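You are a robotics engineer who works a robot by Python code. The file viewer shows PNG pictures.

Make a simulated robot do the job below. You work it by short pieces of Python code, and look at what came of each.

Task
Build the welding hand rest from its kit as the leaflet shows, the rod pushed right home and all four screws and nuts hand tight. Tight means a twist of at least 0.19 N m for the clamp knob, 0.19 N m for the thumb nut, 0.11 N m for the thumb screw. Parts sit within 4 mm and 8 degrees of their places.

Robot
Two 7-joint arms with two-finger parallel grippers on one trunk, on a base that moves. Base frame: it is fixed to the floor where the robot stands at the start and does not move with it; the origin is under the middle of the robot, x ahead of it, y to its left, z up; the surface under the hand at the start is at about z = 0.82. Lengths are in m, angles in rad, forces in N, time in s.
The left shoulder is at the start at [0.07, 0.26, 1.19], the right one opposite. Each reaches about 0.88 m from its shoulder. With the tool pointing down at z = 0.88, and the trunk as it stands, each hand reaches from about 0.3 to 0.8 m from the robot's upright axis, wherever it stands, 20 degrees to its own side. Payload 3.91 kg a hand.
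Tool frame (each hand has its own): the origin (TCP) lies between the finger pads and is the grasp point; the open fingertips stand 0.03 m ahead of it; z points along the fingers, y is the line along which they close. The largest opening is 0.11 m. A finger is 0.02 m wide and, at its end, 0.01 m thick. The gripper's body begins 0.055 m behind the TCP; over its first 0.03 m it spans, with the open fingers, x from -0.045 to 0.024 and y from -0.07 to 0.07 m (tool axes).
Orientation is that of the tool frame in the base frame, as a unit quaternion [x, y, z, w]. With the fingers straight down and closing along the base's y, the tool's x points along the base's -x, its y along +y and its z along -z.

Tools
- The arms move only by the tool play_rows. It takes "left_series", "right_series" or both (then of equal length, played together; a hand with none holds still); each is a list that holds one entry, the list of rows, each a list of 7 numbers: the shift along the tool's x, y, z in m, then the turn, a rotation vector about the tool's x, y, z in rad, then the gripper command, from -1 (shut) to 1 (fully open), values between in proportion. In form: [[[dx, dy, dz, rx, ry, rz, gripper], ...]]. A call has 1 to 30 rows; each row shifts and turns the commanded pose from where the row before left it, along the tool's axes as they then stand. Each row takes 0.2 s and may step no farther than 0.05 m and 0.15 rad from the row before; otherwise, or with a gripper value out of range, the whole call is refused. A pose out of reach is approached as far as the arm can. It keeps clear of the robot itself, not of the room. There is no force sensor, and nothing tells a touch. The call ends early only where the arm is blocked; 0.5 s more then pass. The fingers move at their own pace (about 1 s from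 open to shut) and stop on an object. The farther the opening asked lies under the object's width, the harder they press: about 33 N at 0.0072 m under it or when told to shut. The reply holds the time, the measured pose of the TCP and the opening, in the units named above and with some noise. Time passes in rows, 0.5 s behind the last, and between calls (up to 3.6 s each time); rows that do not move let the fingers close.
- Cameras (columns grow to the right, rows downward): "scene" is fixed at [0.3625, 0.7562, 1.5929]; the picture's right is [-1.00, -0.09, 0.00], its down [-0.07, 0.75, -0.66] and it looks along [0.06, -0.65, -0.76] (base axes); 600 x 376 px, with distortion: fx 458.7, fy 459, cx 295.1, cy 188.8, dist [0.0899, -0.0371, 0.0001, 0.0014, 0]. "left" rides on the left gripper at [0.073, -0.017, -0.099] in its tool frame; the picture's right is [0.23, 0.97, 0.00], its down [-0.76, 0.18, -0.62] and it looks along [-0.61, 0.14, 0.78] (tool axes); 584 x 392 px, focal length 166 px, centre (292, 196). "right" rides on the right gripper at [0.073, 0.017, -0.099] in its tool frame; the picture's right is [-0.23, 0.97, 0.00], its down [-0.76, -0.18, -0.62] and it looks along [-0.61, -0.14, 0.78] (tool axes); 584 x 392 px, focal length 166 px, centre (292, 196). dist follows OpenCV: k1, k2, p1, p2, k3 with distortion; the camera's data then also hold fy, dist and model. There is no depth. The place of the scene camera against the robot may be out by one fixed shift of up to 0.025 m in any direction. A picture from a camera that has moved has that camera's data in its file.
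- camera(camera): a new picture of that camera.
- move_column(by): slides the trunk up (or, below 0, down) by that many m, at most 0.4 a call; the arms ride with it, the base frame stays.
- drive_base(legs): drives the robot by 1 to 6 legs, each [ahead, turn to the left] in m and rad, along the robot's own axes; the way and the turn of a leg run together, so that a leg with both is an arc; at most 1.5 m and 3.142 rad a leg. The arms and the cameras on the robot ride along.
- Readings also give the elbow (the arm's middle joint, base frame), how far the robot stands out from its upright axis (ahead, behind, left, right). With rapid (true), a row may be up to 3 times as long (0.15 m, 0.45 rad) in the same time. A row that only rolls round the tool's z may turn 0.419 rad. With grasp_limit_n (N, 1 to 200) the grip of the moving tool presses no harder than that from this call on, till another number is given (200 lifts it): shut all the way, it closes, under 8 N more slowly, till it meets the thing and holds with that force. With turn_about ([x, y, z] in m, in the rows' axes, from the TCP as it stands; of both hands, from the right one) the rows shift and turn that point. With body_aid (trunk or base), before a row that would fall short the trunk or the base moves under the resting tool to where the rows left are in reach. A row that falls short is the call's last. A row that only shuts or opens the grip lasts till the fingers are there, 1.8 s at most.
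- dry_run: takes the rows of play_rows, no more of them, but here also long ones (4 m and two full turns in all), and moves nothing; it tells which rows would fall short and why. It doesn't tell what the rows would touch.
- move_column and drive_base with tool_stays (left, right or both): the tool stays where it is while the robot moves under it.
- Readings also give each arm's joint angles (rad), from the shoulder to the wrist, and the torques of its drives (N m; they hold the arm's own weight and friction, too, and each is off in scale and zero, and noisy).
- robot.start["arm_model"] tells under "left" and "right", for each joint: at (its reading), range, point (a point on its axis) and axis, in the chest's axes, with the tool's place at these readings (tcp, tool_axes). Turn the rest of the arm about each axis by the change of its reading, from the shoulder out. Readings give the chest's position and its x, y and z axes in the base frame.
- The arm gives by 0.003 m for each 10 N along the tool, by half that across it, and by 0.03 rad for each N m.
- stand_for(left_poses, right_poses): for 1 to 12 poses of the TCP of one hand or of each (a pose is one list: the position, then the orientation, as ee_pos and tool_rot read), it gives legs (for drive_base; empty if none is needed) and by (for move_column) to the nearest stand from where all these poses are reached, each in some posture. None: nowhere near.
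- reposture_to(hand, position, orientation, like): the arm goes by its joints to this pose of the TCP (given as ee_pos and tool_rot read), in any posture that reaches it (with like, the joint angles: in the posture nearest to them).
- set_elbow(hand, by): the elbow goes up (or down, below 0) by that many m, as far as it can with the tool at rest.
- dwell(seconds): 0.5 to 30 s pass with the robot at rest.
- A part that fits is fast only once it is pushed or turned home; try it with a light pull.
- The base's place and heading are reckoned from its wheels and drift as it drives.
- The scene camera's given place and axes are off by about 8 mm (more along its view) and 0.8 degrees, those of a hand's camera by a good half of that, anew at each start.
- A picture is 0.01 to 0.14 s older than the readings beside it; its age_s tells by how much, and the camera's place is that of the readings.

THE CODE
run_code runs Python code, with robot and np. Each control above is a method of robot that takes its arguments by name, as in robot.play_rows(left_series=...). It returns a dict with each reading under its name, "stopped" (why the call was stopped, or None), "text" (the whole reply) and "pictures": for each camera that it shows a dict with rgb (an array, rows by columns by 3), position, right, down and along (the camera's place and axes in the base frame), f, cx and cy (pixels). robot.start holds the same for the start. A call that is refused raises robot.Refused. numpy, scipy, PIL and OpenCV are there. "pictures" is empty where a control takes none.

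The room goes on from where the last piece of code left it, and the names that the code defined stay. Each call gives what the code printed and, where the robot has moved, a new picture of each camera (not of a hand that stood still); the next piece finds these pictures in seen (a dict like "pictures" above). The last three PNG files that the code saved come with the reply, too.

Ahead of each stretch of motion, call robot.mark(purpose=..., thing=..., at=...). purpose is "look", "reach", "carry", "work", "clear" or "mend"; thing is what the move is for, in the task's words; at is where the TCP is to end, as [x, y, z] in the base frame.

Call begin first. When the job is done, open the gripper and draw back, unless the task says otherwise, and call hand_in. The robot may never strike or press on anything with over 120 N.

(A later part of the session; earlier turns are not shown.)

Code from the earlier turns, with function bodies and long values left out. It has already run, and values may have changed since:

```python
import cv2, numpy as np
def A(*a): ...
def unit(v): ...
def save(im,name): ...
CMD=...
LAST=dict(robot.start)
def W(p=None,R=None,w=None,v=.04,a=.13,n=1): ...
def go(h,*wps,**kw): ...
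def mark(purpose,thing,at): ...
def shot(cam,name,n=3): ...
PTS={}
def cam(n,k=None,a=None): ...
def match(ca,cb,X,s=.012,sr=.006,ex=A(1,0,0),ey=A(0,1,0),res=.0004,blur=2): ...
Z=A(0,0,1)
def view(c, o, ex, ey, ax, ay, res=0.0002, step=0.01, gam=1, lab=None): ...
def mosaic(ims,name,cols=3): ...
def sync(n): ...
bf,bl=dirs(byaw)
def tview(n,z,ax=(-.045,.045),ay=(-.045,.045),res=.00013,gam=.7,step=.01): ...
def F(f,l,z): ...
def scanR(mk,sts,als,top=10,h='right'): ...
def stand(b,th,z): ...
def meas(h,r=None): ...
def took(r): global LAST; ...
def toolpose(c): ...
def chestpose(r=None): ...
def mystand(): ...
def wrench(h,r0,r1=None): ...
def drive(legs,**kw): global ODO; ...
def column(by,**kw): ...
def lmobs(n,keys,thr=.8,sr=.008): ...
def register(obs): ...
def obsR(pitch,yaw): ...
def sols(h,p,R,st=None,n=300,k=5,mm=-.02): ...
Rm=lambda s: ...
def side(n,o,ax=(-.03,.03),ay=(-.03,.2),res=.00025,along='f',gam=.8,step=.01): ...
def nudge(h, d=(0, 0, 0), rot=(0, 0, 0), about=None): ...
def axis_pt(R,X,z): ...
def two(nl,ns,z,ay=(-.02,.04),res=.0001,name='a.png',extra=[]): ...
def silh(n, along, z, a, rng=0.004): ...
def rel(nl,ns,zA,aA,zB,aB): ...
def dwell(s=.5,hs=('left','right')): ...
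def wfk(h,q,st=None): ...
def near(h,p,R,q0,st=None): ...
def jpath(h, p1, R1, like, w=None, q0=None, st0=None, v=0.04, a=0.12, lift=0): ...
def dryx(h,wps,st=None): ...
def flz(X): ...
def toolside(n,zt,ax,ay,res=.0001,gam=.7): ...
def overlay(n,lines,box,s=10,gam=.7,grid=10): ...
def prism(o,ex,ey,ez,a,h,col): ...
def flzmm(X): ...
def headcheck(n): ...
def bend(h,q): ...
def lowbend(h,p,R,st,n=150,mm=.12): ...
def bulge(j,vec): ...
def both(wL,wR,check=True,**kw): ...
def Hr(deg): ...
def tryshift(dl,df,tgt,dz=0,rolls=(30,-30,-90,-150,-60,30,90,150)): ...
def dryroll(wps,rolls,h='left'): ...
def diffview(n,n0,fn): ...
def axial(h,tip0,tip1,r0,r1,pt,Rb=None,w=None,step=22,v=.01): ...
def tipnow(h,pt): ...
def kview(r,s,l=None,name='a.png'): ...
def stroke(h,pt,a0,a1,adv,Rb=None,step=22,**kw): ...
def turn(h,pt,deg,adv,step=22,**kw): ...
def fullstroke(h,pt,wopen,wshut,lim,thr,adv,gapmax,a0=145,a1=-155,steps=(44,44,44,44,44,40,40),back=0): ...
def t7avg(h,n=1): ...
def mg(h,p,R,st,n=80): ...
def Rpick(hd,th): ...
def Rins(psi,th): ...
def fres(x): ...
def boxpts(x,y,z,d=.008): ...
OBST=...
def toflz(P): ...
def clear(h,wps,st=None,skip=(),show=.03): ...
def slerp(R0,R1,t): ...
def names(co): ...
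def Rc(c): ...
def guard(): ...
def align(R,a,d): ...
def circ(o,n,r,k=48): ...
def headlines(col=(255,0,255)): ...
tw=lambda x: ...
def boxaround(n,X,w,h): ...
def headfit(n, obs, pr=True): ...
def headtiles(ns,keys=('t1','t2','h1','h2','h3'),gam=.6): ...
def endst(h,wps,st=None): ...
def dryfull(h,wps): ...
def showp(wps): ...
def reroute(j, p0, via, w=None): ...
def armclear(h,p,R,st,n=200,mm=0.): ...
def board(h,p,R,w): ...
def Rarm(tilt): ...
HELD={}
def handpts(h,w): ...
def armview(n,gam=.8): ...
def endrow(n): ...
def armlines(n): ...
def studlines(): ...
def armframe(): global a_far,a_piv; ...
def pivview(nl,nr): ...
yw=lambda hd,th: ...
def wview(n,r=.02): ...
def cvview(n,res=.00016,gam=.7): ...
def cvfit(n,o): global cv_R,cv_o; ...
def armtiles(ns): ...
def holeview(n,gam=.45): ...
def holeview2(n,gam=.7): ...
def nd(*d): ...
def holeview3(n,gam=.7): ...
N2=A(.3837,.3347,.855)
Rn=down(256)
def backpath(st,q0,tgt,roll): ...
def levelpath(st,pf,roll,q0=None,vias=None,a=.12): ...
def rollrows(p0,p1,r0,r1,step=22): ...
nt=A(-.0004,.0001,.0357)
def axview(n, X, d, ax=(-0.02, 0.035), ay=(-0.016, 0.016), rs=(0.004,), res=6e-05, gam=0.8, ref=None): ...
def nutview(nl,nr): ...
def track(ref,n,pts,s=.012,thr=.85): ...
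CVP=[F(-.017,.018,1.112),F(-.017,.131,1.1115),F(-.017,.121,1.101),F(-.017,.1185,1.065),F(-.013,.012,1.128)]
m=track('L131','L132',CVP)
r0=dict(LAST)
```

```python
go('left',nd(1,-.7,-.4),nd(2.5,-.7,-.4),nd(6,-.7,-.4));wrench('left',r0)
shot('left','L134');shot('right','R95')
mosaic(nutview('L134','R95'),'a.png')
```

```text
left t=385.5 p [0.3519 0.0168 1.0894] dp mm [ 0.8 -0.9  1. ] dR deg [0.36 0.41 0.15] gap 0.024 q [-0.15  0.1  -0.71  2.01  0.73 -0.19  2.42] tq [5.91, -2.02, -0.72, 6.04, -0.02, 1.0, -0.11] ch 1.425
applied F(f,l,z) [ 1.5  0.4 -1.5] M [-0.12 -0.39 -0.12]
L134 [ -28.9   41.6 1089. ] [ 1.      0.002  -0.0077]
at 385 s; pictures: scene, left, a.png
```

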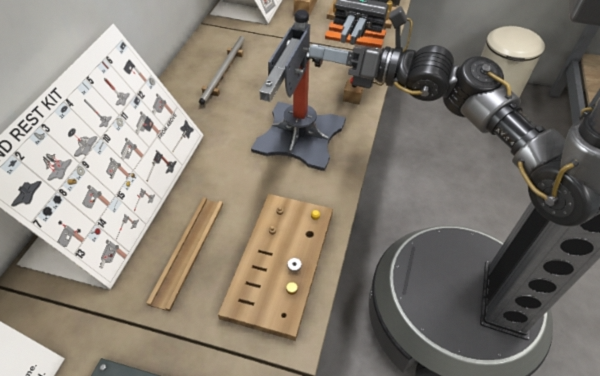

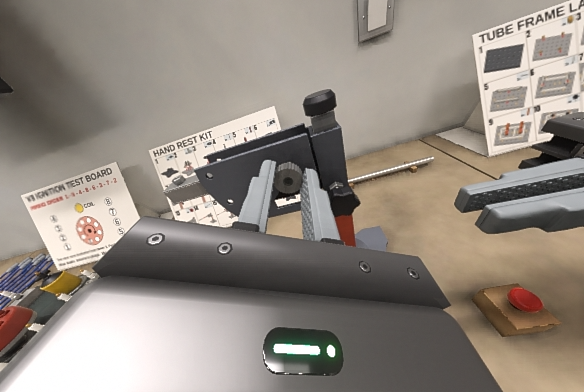

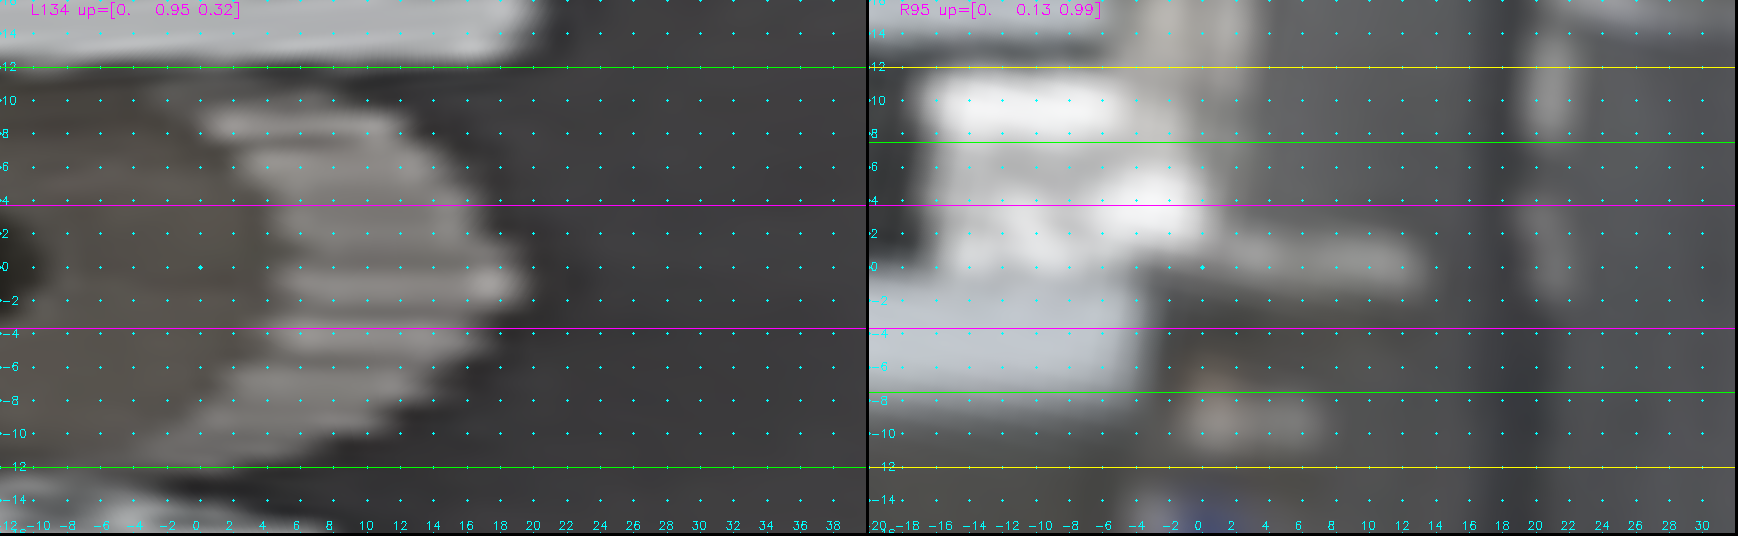

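```python
def headshift(ref,n):
    # movement of the head along f (mm) in the right camera, against the far background
    a,b=cam(ref),cam(n);b=dict(a,rgb=b['rgb']);out=[]
    for X in(F(0,-.0125,1.125),F(.012,-.0125,1.105)):
        Y,sc=match(a,b,X,.016,.005,bf,Z,res=.0003,blur=1.5);out.append((Y-X)@bf*1e3)
    return round(float(np.mean(out)),2)
print(headshift('R94','R95'))
go('left',nd(3,0,-.2));Fw=wrench('left',r0);shot('right','R96');hs=headshift('R94','R96');print(hs)
if hs<.35 and Fw[:3]@bf<4:
    go('left',nd(3,0,0));Fw=wrench('left',r0);shot('right','R96');hs=headshift('R94','R96');print(hs)
shot('left','L135')
mosaic(nutview('L135','R96'),'a.png')
```

```text
0.8
left t=386.2 p [0.3544 0.0153 1.0891] dp mm [ 0.4 -1.8  0.9] dR deg [0.3  0.36 0.04] gap 0.024 q [-0.15  0.1  -0.71  2.    0.72 -0.19  2.42] tq [5.4, -2.89, -0.77, 6.1, 0.19, 1.09, -0.14] ch 1.425
applied F(f,l,z) [ 0.  -0.  -1.1] M [-0.09 -0.37  0.13]
0.47
L135 [ -25.6   40.8 1089.1] [ 1.      0.0008 -0.0065]
at 386 s; pictures: scene, a.png
```

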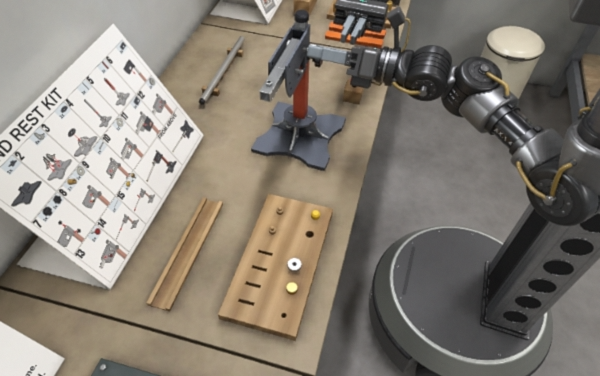

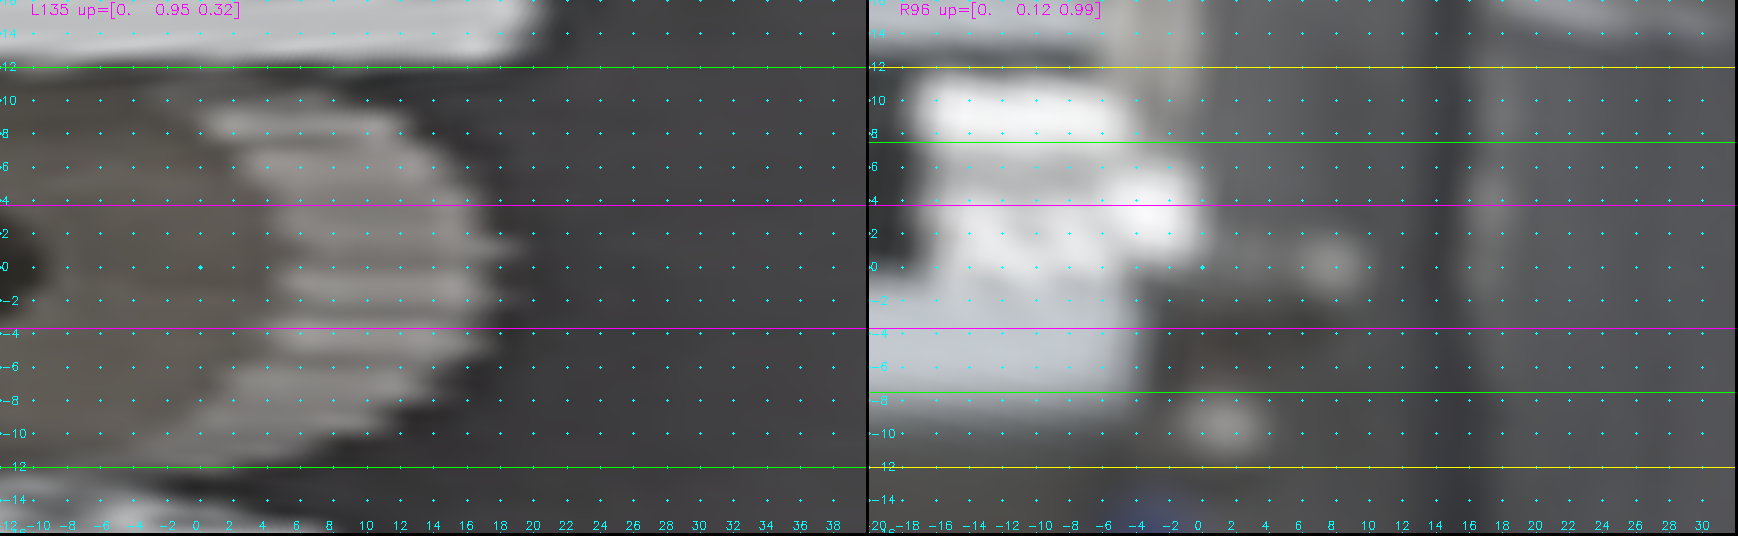

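```python
for i in range(2):
    go('left',nd(2.5,0,0));Fw=wrench('left',r0);shot('right','R97');hs=headshift('R94','R97');print(hs)
    if hs>1.0 or Fw[:3]@bf>3.5: break
shot('left','L136')
mosaic(nutview('L136','R97'),'a.png')
```

```text
left t=386.9 p [0.3566 0.0145 1.0876] dp mm [ 0.2 -2.  -0.6] dR deg [0.36 0.41 0.15] gap 0.024 q [-0.14  0.09 -0.7   2.    0.72 -0.19  2.43] tq [5.84, -1.47, -0.54, 6.21, 0.0, 0.83, -0.16] ch 1.425
applied F(f,l,z) [ 1.5  1.1 -1.5] M [-0.07 -0.25 -0.26]
0.35
left t=387.5 p [0.359  0.0137 1.0884] dp mm [ 0.2 -2.2  0.2] dR deg [0.34 0.25 0.1 ] gap 0.024 q [-0.13  0.1  -0.72  1.99  0.74 -0.19  2.44] tq [5.3, -2.47, -1.01, 6.54, 0.26, 0.65, -0.16] ch 1.4254
applied F(f,l,z) [-0.2  0.3 -0.8] M [-0.08  0.04 -0.  ]
-0.12
L136 [ -20.4   41.  1088.2] [ 1.      0.0027 -0.0048]
at 388 s; pictures: scene, left, a.png
```

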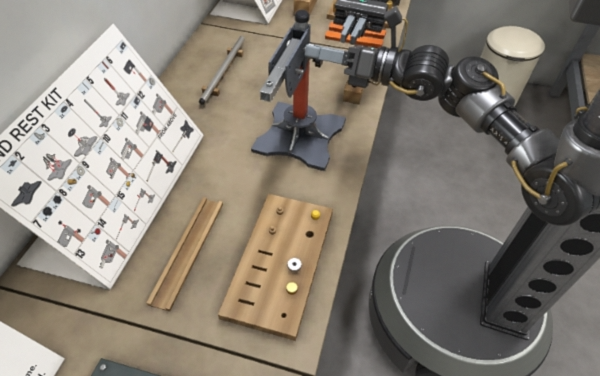

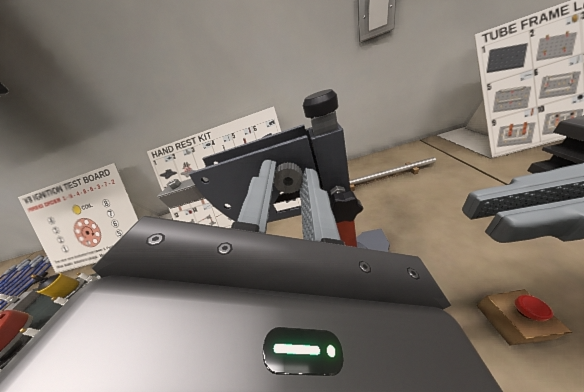

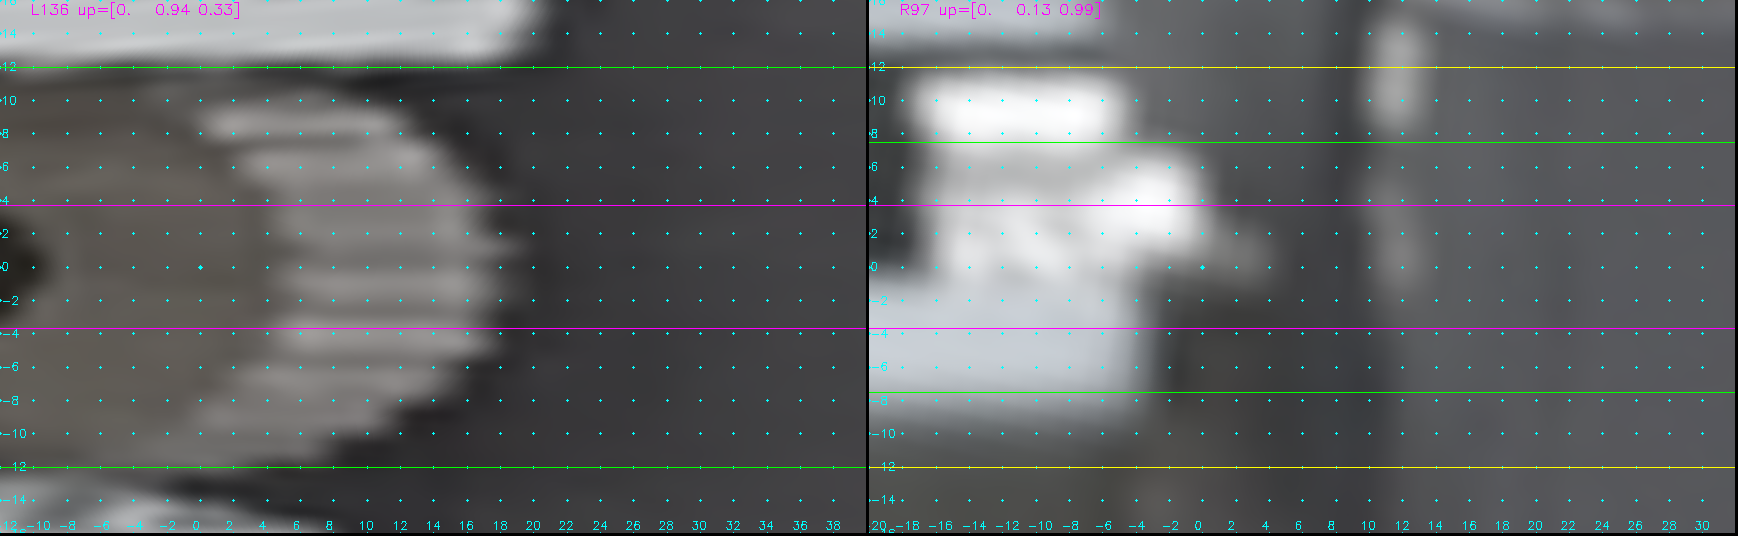

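```python
mark('work','thumb nut',F(-.052,.0413,1.0882))
roll=-150
for d,a_ in [(66,.0015),(88,.0008),(66,.0003),(75,.0003)]:
    t=turn('left',nt,d,a_);roll+=d;shot('right','R98');hs=headshift('R94','R98');print('  head',hs)
    if t<-.4: break
shot('left','L137');print(roll)
mosaic(nutview('L137','R98'),'a.png')
```

```text
turn 66: t7 -0.15 q7 1.32 gap 0.0240 lag -0.07 deg dp [ 0.4 -1.3 -0.2] tip [ -20.6   41.4 1087.4]
  head 0.66
turn 88: t7 -0.19 q7 -0.17 gap 0.0240 lag -0.18 deg dp [ 1.2 -0.5  0.5] tip [ -19.    42.2 1088.4]
  head 0.76
turn 66: t7 -0.21 q7 -1.31 gap 0.0240 lag -0.12 deg dp [ 1.1 -0.6  0.7] tip [ -18.8   42.2 1088.3]
  head 0.13
turn 75: t7 -0.13 q7 -2.59 gap 0.0240 lag 0.12 deg dp [0.5 0.3 1.5] tip [ -19.1   43.1 1089.1]
  head 0.5
145
L137 [ -18.8   42.8 1088.7] [ 1.      0.0004 -0.0066]
at 392 s; pictures: scene, left, a.png
```

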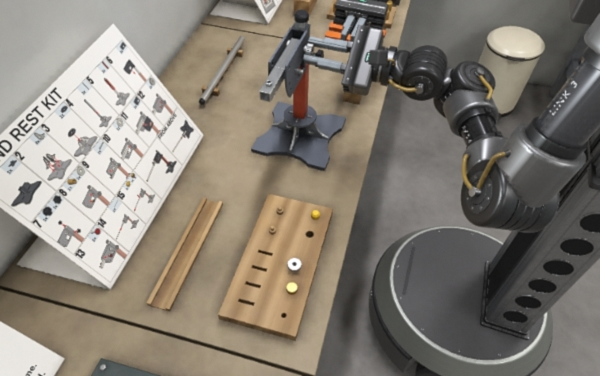

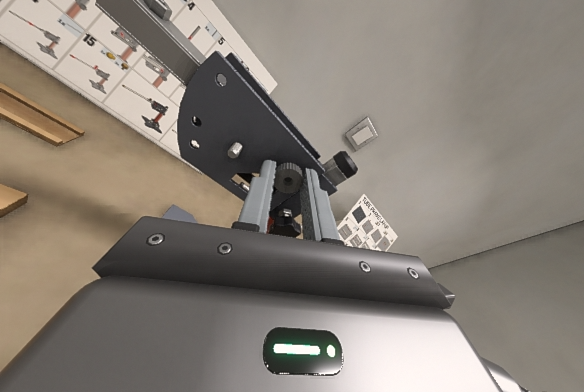

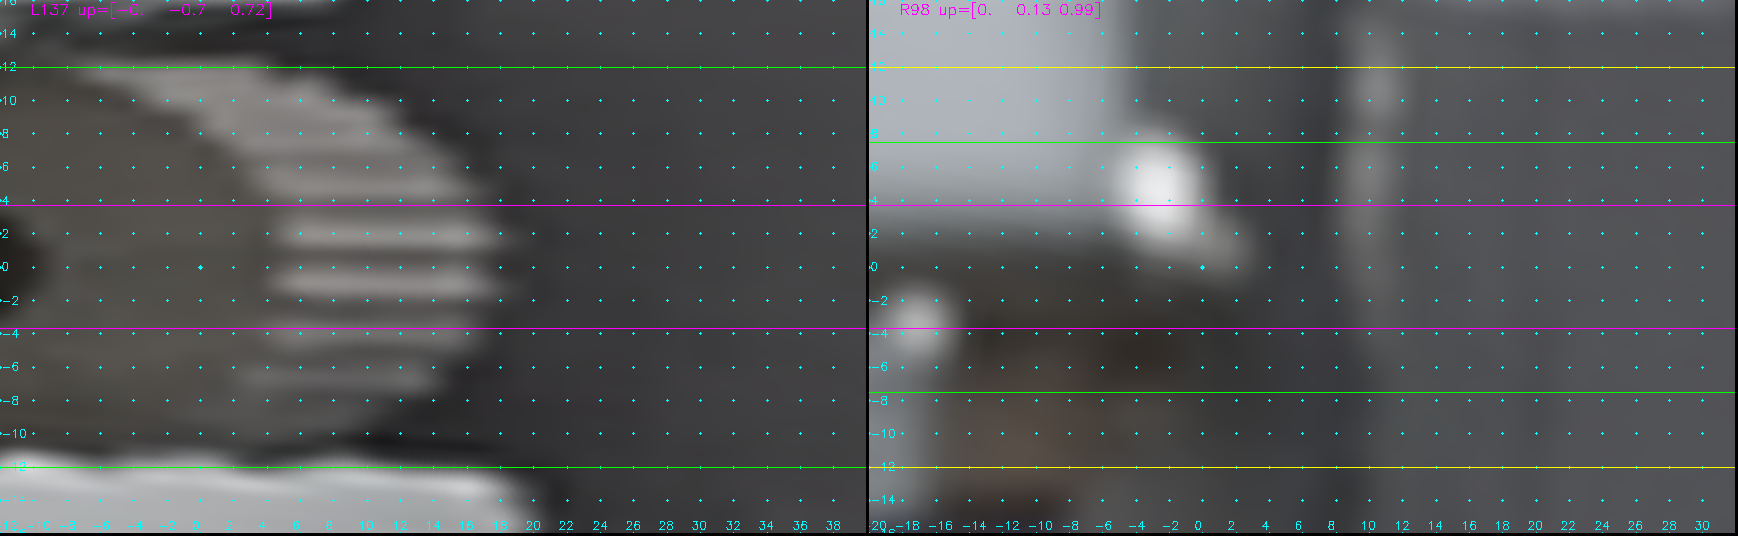

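```python
ST=(44,44,44,44,44,40,40)
roll,st=fullstroke('left',nt,.034,.01,24,-.42,.001,.03,a0=145,a1=-155,steps=ST)
print(roll,st);shot('left','L138');shot('right','R99');print(headshift('R94','R99'))
mosaic(nutview('L138','R99'),'a.png')
```

```text
0.022 -0.08 [ -18.3   41.9 1085.8]
turn 44: t7 -0.19 q7 1.78 gap 0.0220 lag 0.11 deg dp [ 1.  -0.6 -1.7] tip [ -18.5   42.1 1085.9]
turn 44: t7 -0.11 q7 1.04 gap 0.0220 lag 0.04 deg dp [ 1.1 -0.6 -1.6] tip [ -18.2   42.2 1085.9]
turn 44: t7 -0.05 q7 0.29 gap 0.0220 lag 0.04 deg dp [ 1.2 -0.6 -1.5] tip [ -17.9   42.1 1086.2]
turn 44: t7 -0.20 q7 -0.46 gap 0.0220 lag 0.15 deg dp [ 1.7 -0.6 -1.5] tip [ -17.4   42.1 1086.2]
turn 44: t7 -0.17 q7 -1.21 gap 0.0220 lag -0.27 deg dp [ 1.7 -0.7 -1.6] tip [ -17.2   42.  1086.1]
turn 40: t7 -0.11 q7 -1.90 gap 0.0220 lag -0.26 deg dp [ 2.2 -0.9 -0.2] tip [ -16.6   41.9 1087.5]
turn 40: t7 -0.26 q7 -2.57 gap 0.0222 lag -0.06 deg dp [ 1.9 -0.6 -0.5] tip [ -16.7   42.1 1087.2]
145 False
-0.27
L138 [ -16.4   41.7 1087.7] [ 1.     -0.0024 -0.0034]
at 404 s; pictures: scene, right, a.png
```

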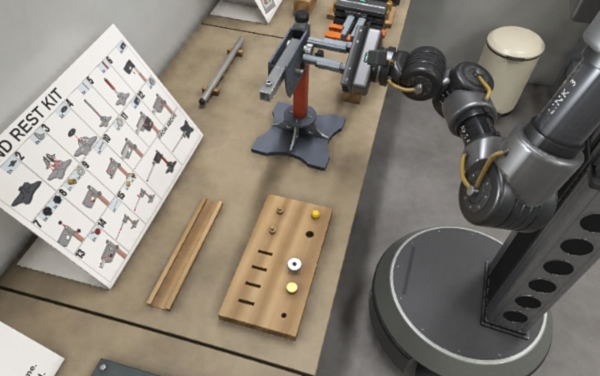

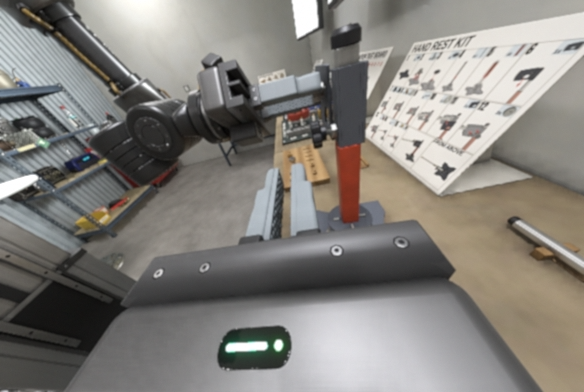

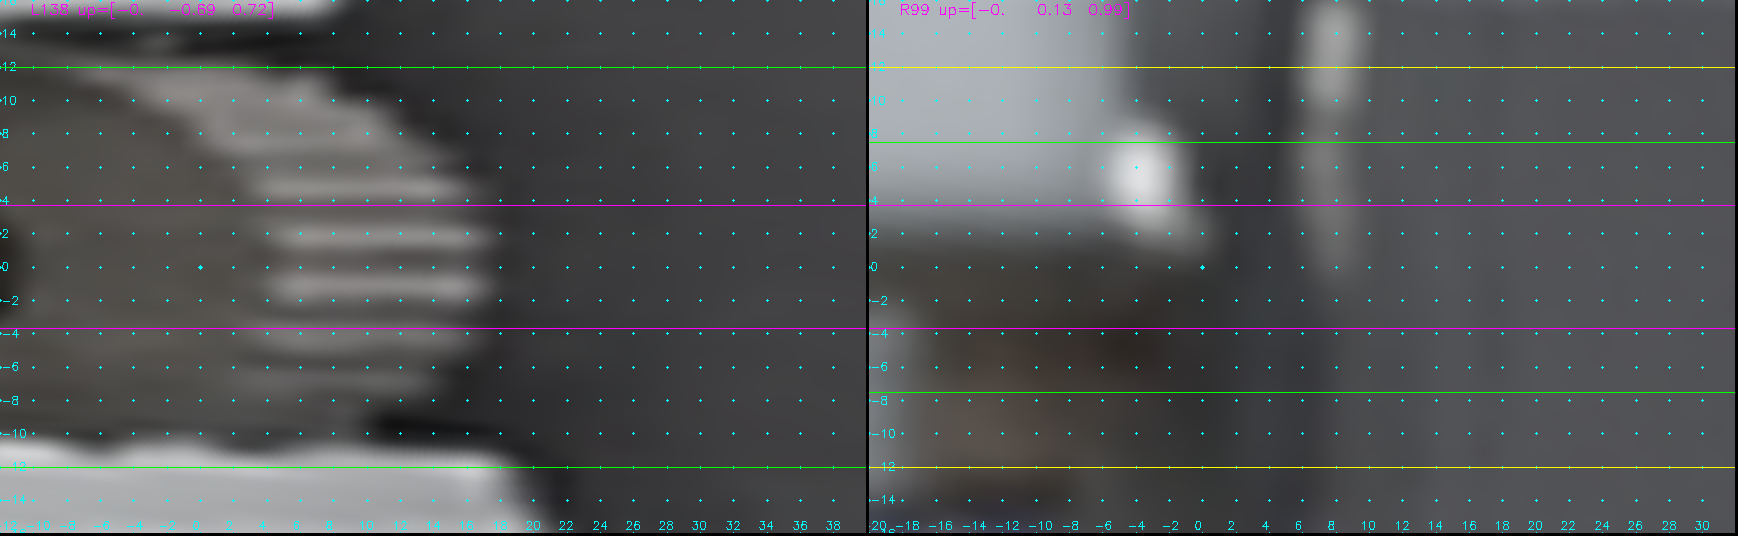

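```python
roll,st=fullstroke('left',nt,.034,.01,24,-.42,.001,.03,a0=145,a1=-155,steps=ST,back=-.0005)
print(roll,st);shot('left','L139');shot('right','R100');print(headshift('R94','R100'))
def hubview(ns): return np.hstack([side(n,F(-.032,.0413,1.0882),(-.005,.03),(-.016,.016),.00008,'l',step=.005) for n in ns])
save(hubview(['R98','R99','R100']),'a.png')
```

```text
0.0233 -0.12 [ -16.    42.4 1088.2]
turn 44: t7 -0.23 q7 1.79 gap 0.0233 lag -0.07 deg dp [ 3.1 -0.2  0.4] tip [ -15.8   42.3 1088. ]
turn 44: t7 -0.18 q7 1.04 gap 0.0233 lag -0.04 deg dp [ 0.8 -2.  -1.2] tip [ -18.    40.7 1086.4]
turn 44: t7 -0.19 q7 0.29 gap 0.0233 lag -0.04 deg dp [ 0.8 -2.1 -1.4] tip [ -17.9   40.7 1086.2]
turn 44: t7 -0.18 q7 -0.46 gap 0.0237 lag 0.02 deg dp [ 0.8 -1.8 -1.3] tip [ -17.7   40.9 1086.3]
turn 44: t7 -0.17 q7 -1.21 gap 0.0237 lag -0.14 deg dp [ 1.3 -0.7  0.1] tip [ -17.1   42.1 1087.8]
turn 40: t7 -0.20 q7 -1.90 gap 0.0237 lag -0.25 deg dp [ 1.4 -0.7  0.2] tip [ -16.8   42.1 1087.8]
turn 40: t7 -0.19 q7 -2.57 gap 0.0237 lag 0.11 deg dp [ 1.7 -1.4  0.5] tip [ -16.4   41.3 1088.2]
145 False
-0.33
at 415 s; pictures: scene, a.png
```

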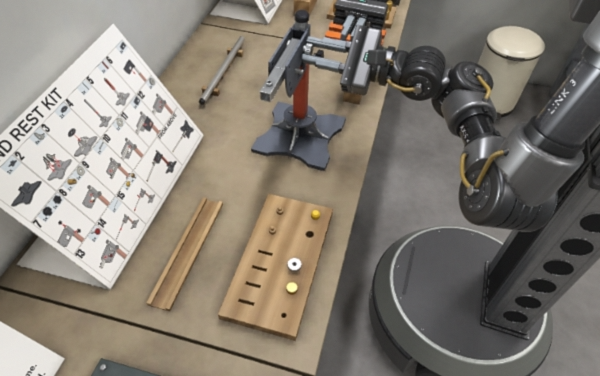

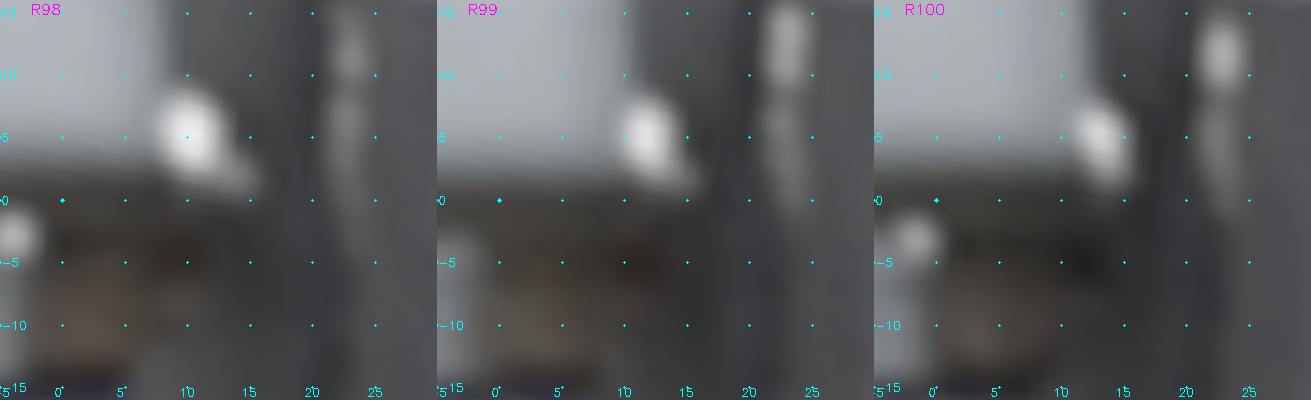

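```python
roll,st=fullstroke('left',nt,.034,.01,24,-.40,.001,.03,a0=145,a1=-155,steps=(44,44,44,44,44,40,40),back=-.0002)
print(roll,st);shot('left','L140');shot('right','R101');print(headshift('R94','R101'))
save(hubview(['R99','R100','R101']),'a.png')
```

```text
0.0238 -0.15 [ -15.2   43.  1087.1]
turn 44: t7 -0.23 q7 1.79 gap 0.0238 lag 0.24 deg dp [ 3.1  0.9 -0. ] tip [ -15.1   43.6 1087.5]
turn 44: t7 -0.16 q7 1.04 gap 0.0238 lag -0.13 deg dp [ 2.4 -0.5  0.1] tip [ -15.6   42.1 1087.8]
turn 44: t7 -0.28 q7 0.30 gap 0.0238 lag 0.00 deg dp [ 2.7 -1.1  0.5] tip [ -15.2   41.7 1088.3]
turn 44: t7 -0.07 q7 -0.45 gap 0.0223 lag 0.02 deg dp [ 2.4 -0.6 -1.6] tip [ -15.3   42.1 1086. ]
turn 44: t7 -0.21 q7 -1.21 gap 0.0223 lag 0.05 deg dp [ 5.1  2.4 -0.1] tip [ -12.5   45.1 1087.3]
turn 40: t7 -0.26 q7 -1.89 gap 0.0223 lag 0.05 deg dp [ 4.  -0.7  0.9] tip [ -13.4   41.9 1088.4]
turn 40: t7 -0.28 q7 -2.57 gap 0.0223 lag 0.04 deg dp [3.4 0.3 0.9] tip [ -14.    42.9 1088.6]
145 False
0.96
at 427 s; pictures: scene, right, a.png
```

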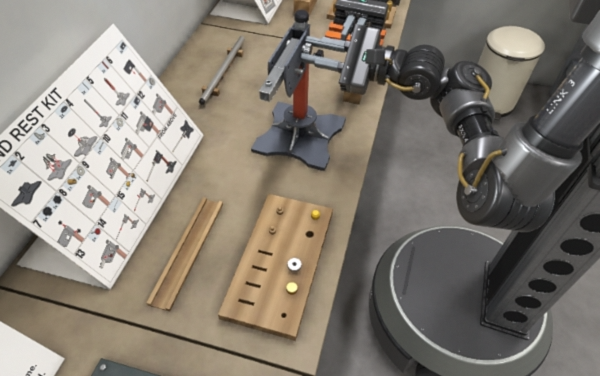

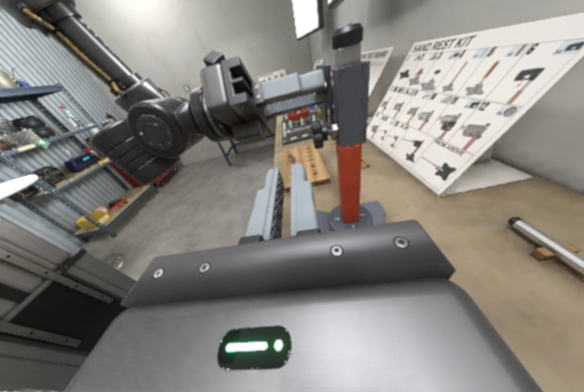

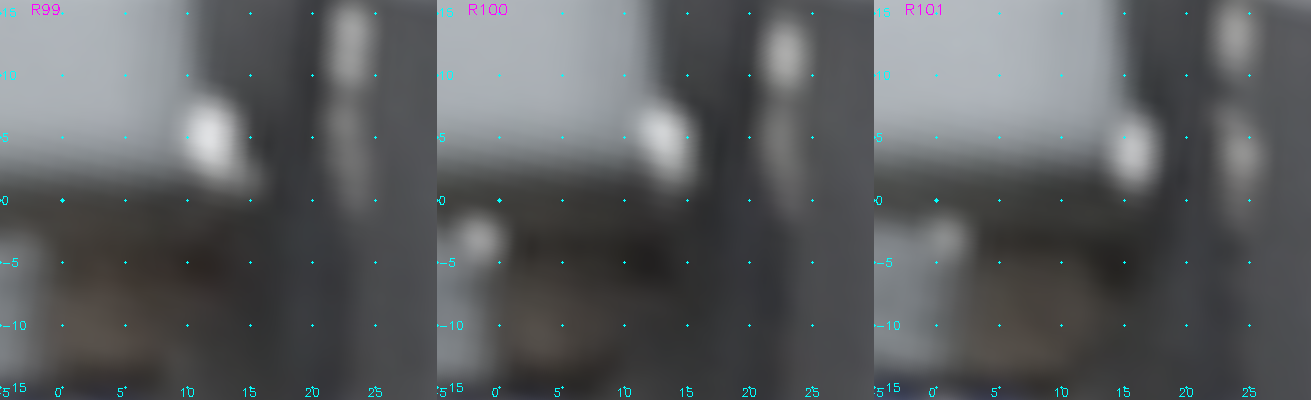

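```python
roll,st=fullstroke('left',nt,.034,.01,24,-.40,.0008,.03,a0=145,a1=-155,steps=(44,44,44,44,44,40,40),back=-.0015)
print(roll,st);shot('left','L141');shot('right','R102');print(headshift('R94','R102'))
save(hubview(['R100','R101','R102']),'a.png')
```

```text
0.0234 -0.18 [ -14.8   43.7 1086.1]
turn 44: t7 -0.20 q7 1.79 gap 0.0234 lag 0.03 deg dp [ 4.   1.5 -1. ] tip [ -14.7   44.1 1086.7]
turn 44: t7 -0.25 q7 1.04 gap 0.0231 lag -0.31 deg dp [2.9 0.4 0.5] tip [ -15.6   43.  1088.3]
turn 44: t7 -0.26 q7 0.30 gap 0.0231 lag -0.01 deg dp [ 3.  -0.2  1. ] tip [ -15.4   42.5 1089. ]
turn 44: t7 -0.29 q7 -0.45 gap 0.0231 lag -0.11 deg dp [ 3.1 -0.4  1. ] tip [ -15.3   42.3 1088.8]
turn 44: t7 -0.28 q7 -1.20 gap 0.0231 lag 0.15 deg dp [ 3.  -1.   0.4] tip [ -15.2   41.5 1088.2]
turn 40: t7 -0.31 q7 -1.88 gap 0.0231 lag 0.09 deg dp [ 4.1 -1.9  0.5] tip [ -14.    40.6 1088.1]
turn 40: t7 -0.30 q7 -2.56 gap 0.0236 lag 0.23 deg dp [ 4.4 -1.5 -0.1] tip [ -13.6   41.  1087.6]
145 False
0.34
at 439 s; pictures: scene, right, a.png
```

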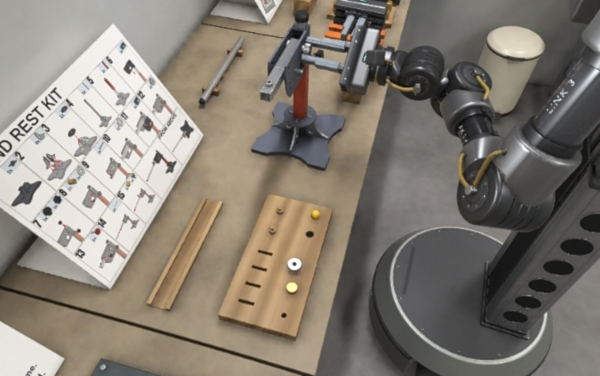

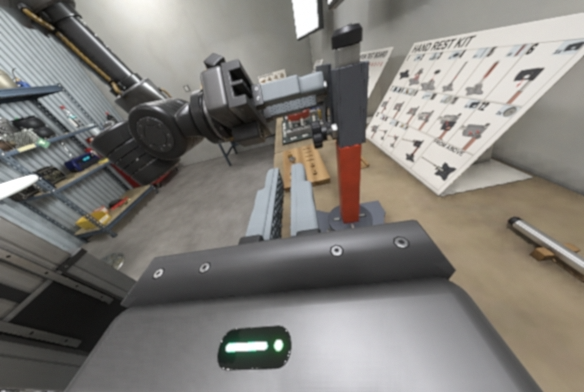

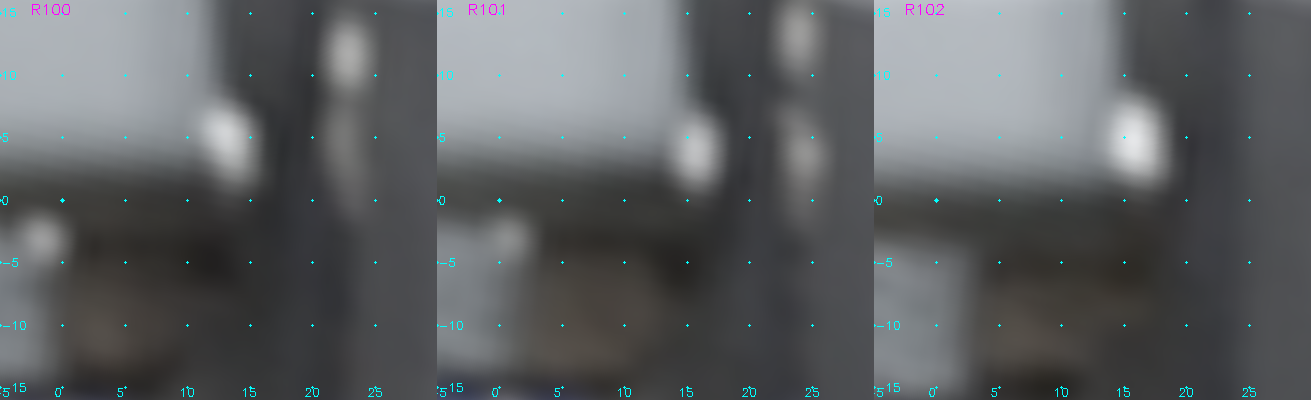

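```python
roll,st=fullstroke('left',nt,.034,.01,26,-.48,.0008,.03,a0=145,a1=-155,steps=(30,30,30,30,30,30,40,40,40),back=-.0008)
print(roll,st);shot('left','L142');shot('right','R103');print(headshift('R94','R103'))
save(np.vstack([hubview(['R101','R102','R103']),np.hstack([tview(n,.019,(-.02,.0204),(-.02,.02),.0001*.404/.437*1.0,gam=.5,step=.005)[:400,:437] for n in('L140','L141','L142')]+[np.zeros((400,3,3),np.uint8)])[:,:1314]][:1]),'a.png')
save(np.hstack([tview(n,.019,(-.02,.02),(-.02,.02),.0001,gam=.5,step=.005) for n in('L140','L141','L142')]),'b.png')
```

```text
0.0238 -0.12 [ -15.3   41.5 1086.4]
turn 30: t7 -0.25 q7 2.03 gap 0.0220 lag 0.35 deg dp [ 3.5 -0.6 -1.1] tip [ -15.2   42.2 1086.5]
turn 30: t7 -0.37 q7 1.52 gap 0.0224 lag 0.40 deg dp [ 3.5  0.2 -0.3] tip [ -15.2   42.9 1087.3]
turn 30: t7 -0.46 q7 1.02 gap 0.0226 lag 0.53 deg dp [3.2 0.2 0.3] tip [ -15.4   43.  1088.1]
turn 30: t7 -0.06 q7 0.50 gap 0.0232 lag -0.22 deg dp [ 3.9 -1.1 -0.4] tip [ -14.6   41.5 1087.2]
turn 30: t7 -0.40 q7 -0.00 gap 0.0238 lag 0.19 deg dp [ 3.3 -1.  -1.6] tip [ -15.2   41.5 1086. ]
turn 30: t7 -0.45 q7 -0.51 gap 0.0225 lag 0.44 deg dp [ 2.9 -0.2 -1.5] tip [ -15.4   42.6 1086.2]
turn 40: t7 -0.13 q7 -1.19 gap 0.0225 lag -0.06 deg dp [ 4.2  2.2 -1.6] tip [ -14.    44.9 1086. ]
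turn 40: t7 -0.23 q7 -1.89 gap 0.0235 lag -0.18 deg dp [ 2.7 -0.1  1.5] tip [ -15.4   42.7 1089.4]
turn 40: t7 -0.30 q7 -2.56 gap 0.0236 lag 0.23 deg dp [ 2.5 -0.6 -0.8] tip [ -15.5   42.  1087.1]
145 False
-0.03
at 452 s; pictures: scene, a.png, b.png
```

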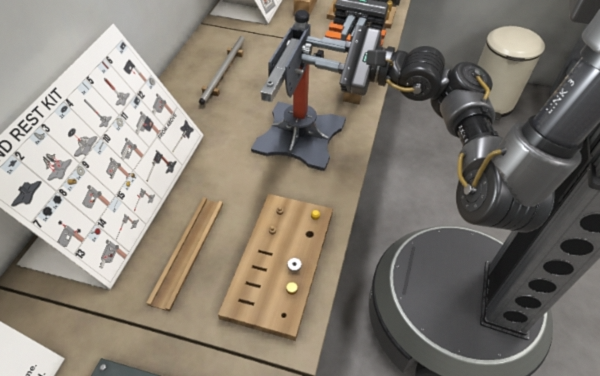

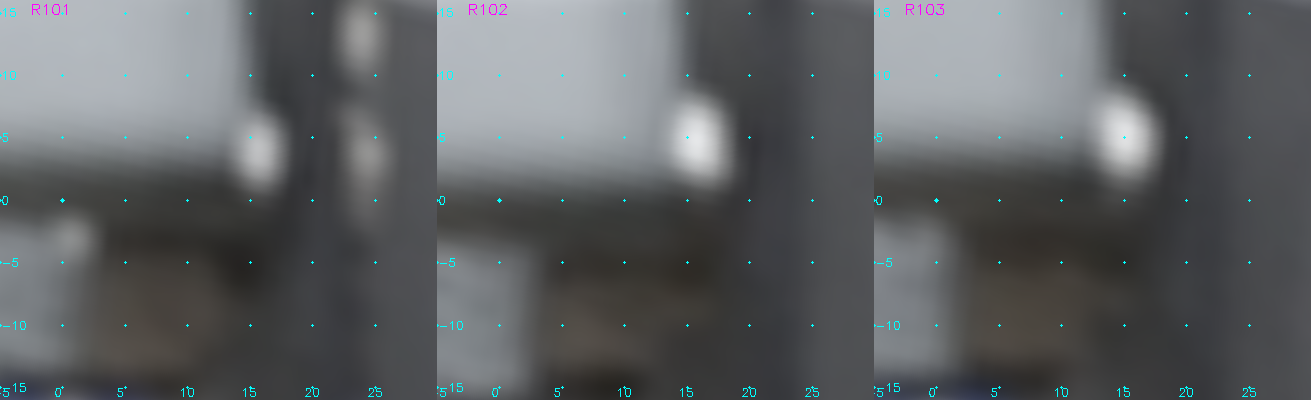

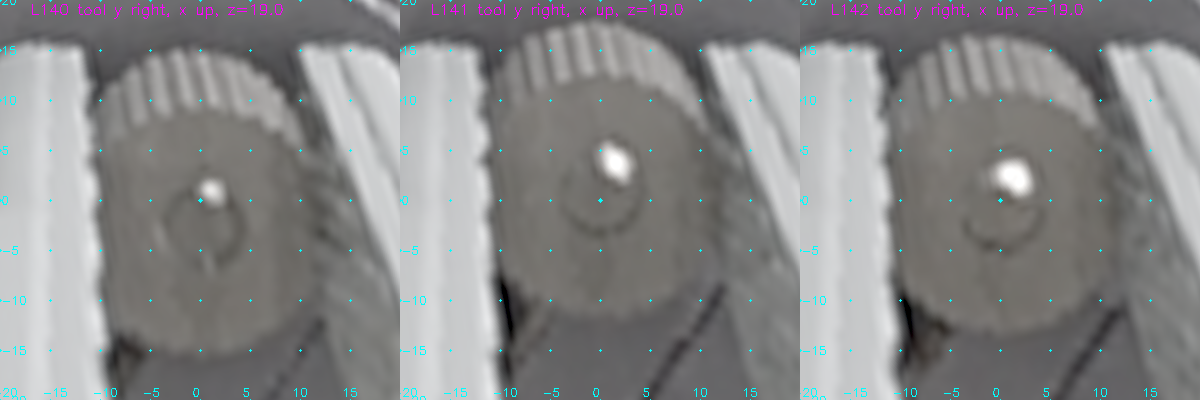

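```python
go('left',W(w=.034,n=1),quiet=True)
stroke('left',nt,145,95,-.0005,quiet=True)
tb=LAST['left_joint torques'][6]
go('left',W(w=.005,n=1),quiet=True,grasp_limit_n=200);print(tb,LAST['left_joint torques'][6],LAST['left_finger_gap']);shot('left','L143')
roll=95
for i in range(4):
    t=turn('left',nt,8,0);roll+=8
    if t<-.52: break
shot('left','L144');print(roll)
save(np.hstack([tview(n,.019,(-.02,.02),(-.02,.02),.0001,gam=.5,step=.005) for n in('L143','L144')]),'b.png')
```

```text
-0.24 -0.17 0.0234
turn 8: t7 -0.36 q7 -1.84 gap 0.0238 lag 0.69 deg dp [2.5 1.1 0.4] tip [ -16.    43.7 1088.2]
turn 8: t7 -0.08 q7 -1.98 gap 0.0235 lag 0.16 deg dp [2.6 0.7 0.6] tip [ -15.9   43.3 1088.3]
turn 8: t7 -0.15 q7 -2.12 gap 0.0224 lag 0.20 deg dp [ 3.6 -0.8  0.5] tip [ -14.9   41.8 1088.2]
turn 8: t7 -0.45 q7 -2.25 gap 0.0225 lag 1.09 deg dp [ 2.8  0.4 -0.4] tip [ -15.7   43.1 1087.4]
127
at 459 s; pictures: scene, left, b.png
```

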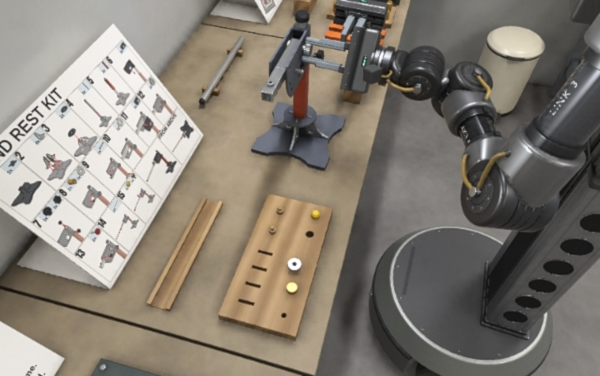

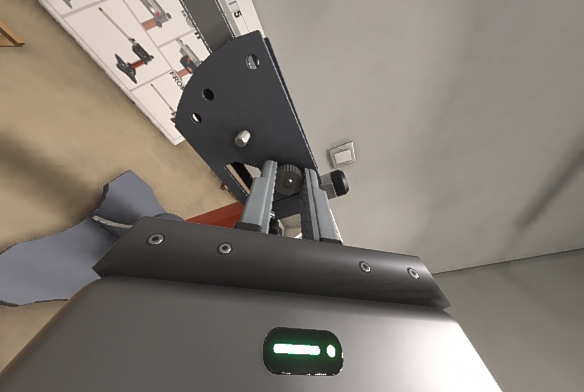

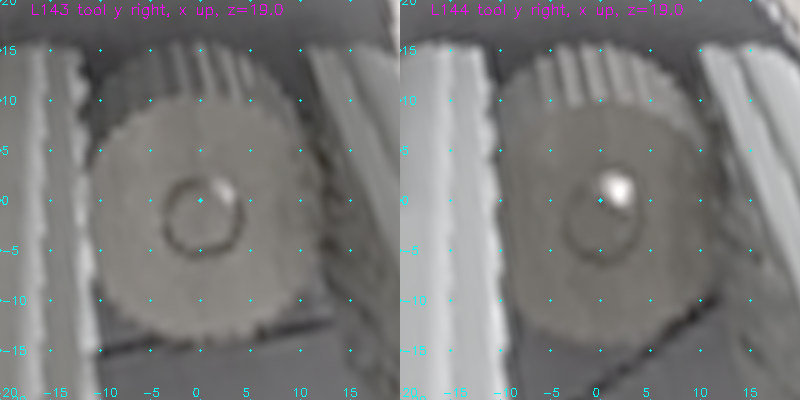

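```python
del HELD['left']
OBST['nut1']=((-.033,-.016),(.029,.054),(1.076,1.1005))
go('left',W(w=.036,n=1),quiet=True);shot('left','L145');shot('right','R104');sync('L145')
w0=[W(CMD['left']['p']-bf*.028+bl*.003,CMD['left']['R'],w=.038,v=.03)];e0=endst('left',w0)
N2w=N2-bf*.002;pn=N2w+Z*.019;hv=pn+Z*.026
j0,q1=jpath('left',hv,Rn,[.1,.08,.28,1.65,.25,-1.78,-2.11],w=.04,st0=e0,v=.2,a=.11)
j=reroute(j0,e0['p'],[(.3,F(-.1,.16,1.055)),(.65,F(-.097,.29,.965))]);clear('left',w0+j)
if dryfull('left',w0+j+[W(pn,Rn)]):
    mark('clear','thumb nut',e0['p']);go('left',*w0,quiet=True);shot('left','L146');shot('right','R105')
    mark('reach','second thumb nut',pn);go('left',*j);shot('left','L147')
    mosaic([view('L147',X,-bl,bf,(-.022,.022),(-.022,.022),.0001,.005,.8) for X in(N2w,PTS['TS']-bf*.002)]+[side('L146',F(-.0155,.075,1.07),(-.07,.075),(-.05,.05),.00022,gam=.6)],'a.png')
```

```text
sync left [ 2.9 -0.5 -0.1] [-0.34  0.38 -0.02]
17 rows; {'finger-stud1': (19, 0), 'finger-stud2': (20, 0), 'finger-nut1': (16, 0)}
  dry 18 every row is in reach
left t=464.4 p [0.3828 0.3371 0.9005] dp mm [1.  2.  0.5] dR deg [ 0.32 -0.04 -0.21] gap 0.0401 q [ 0.17  0.22  0.11  1.53  0.9  -1.82 -2.62] tq [11.35, 6.73, 0.15, 4.92, 0.38, -0.24, -0.22] ch 1.4247
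at 464 s; pictures: scene, left, a.png
```

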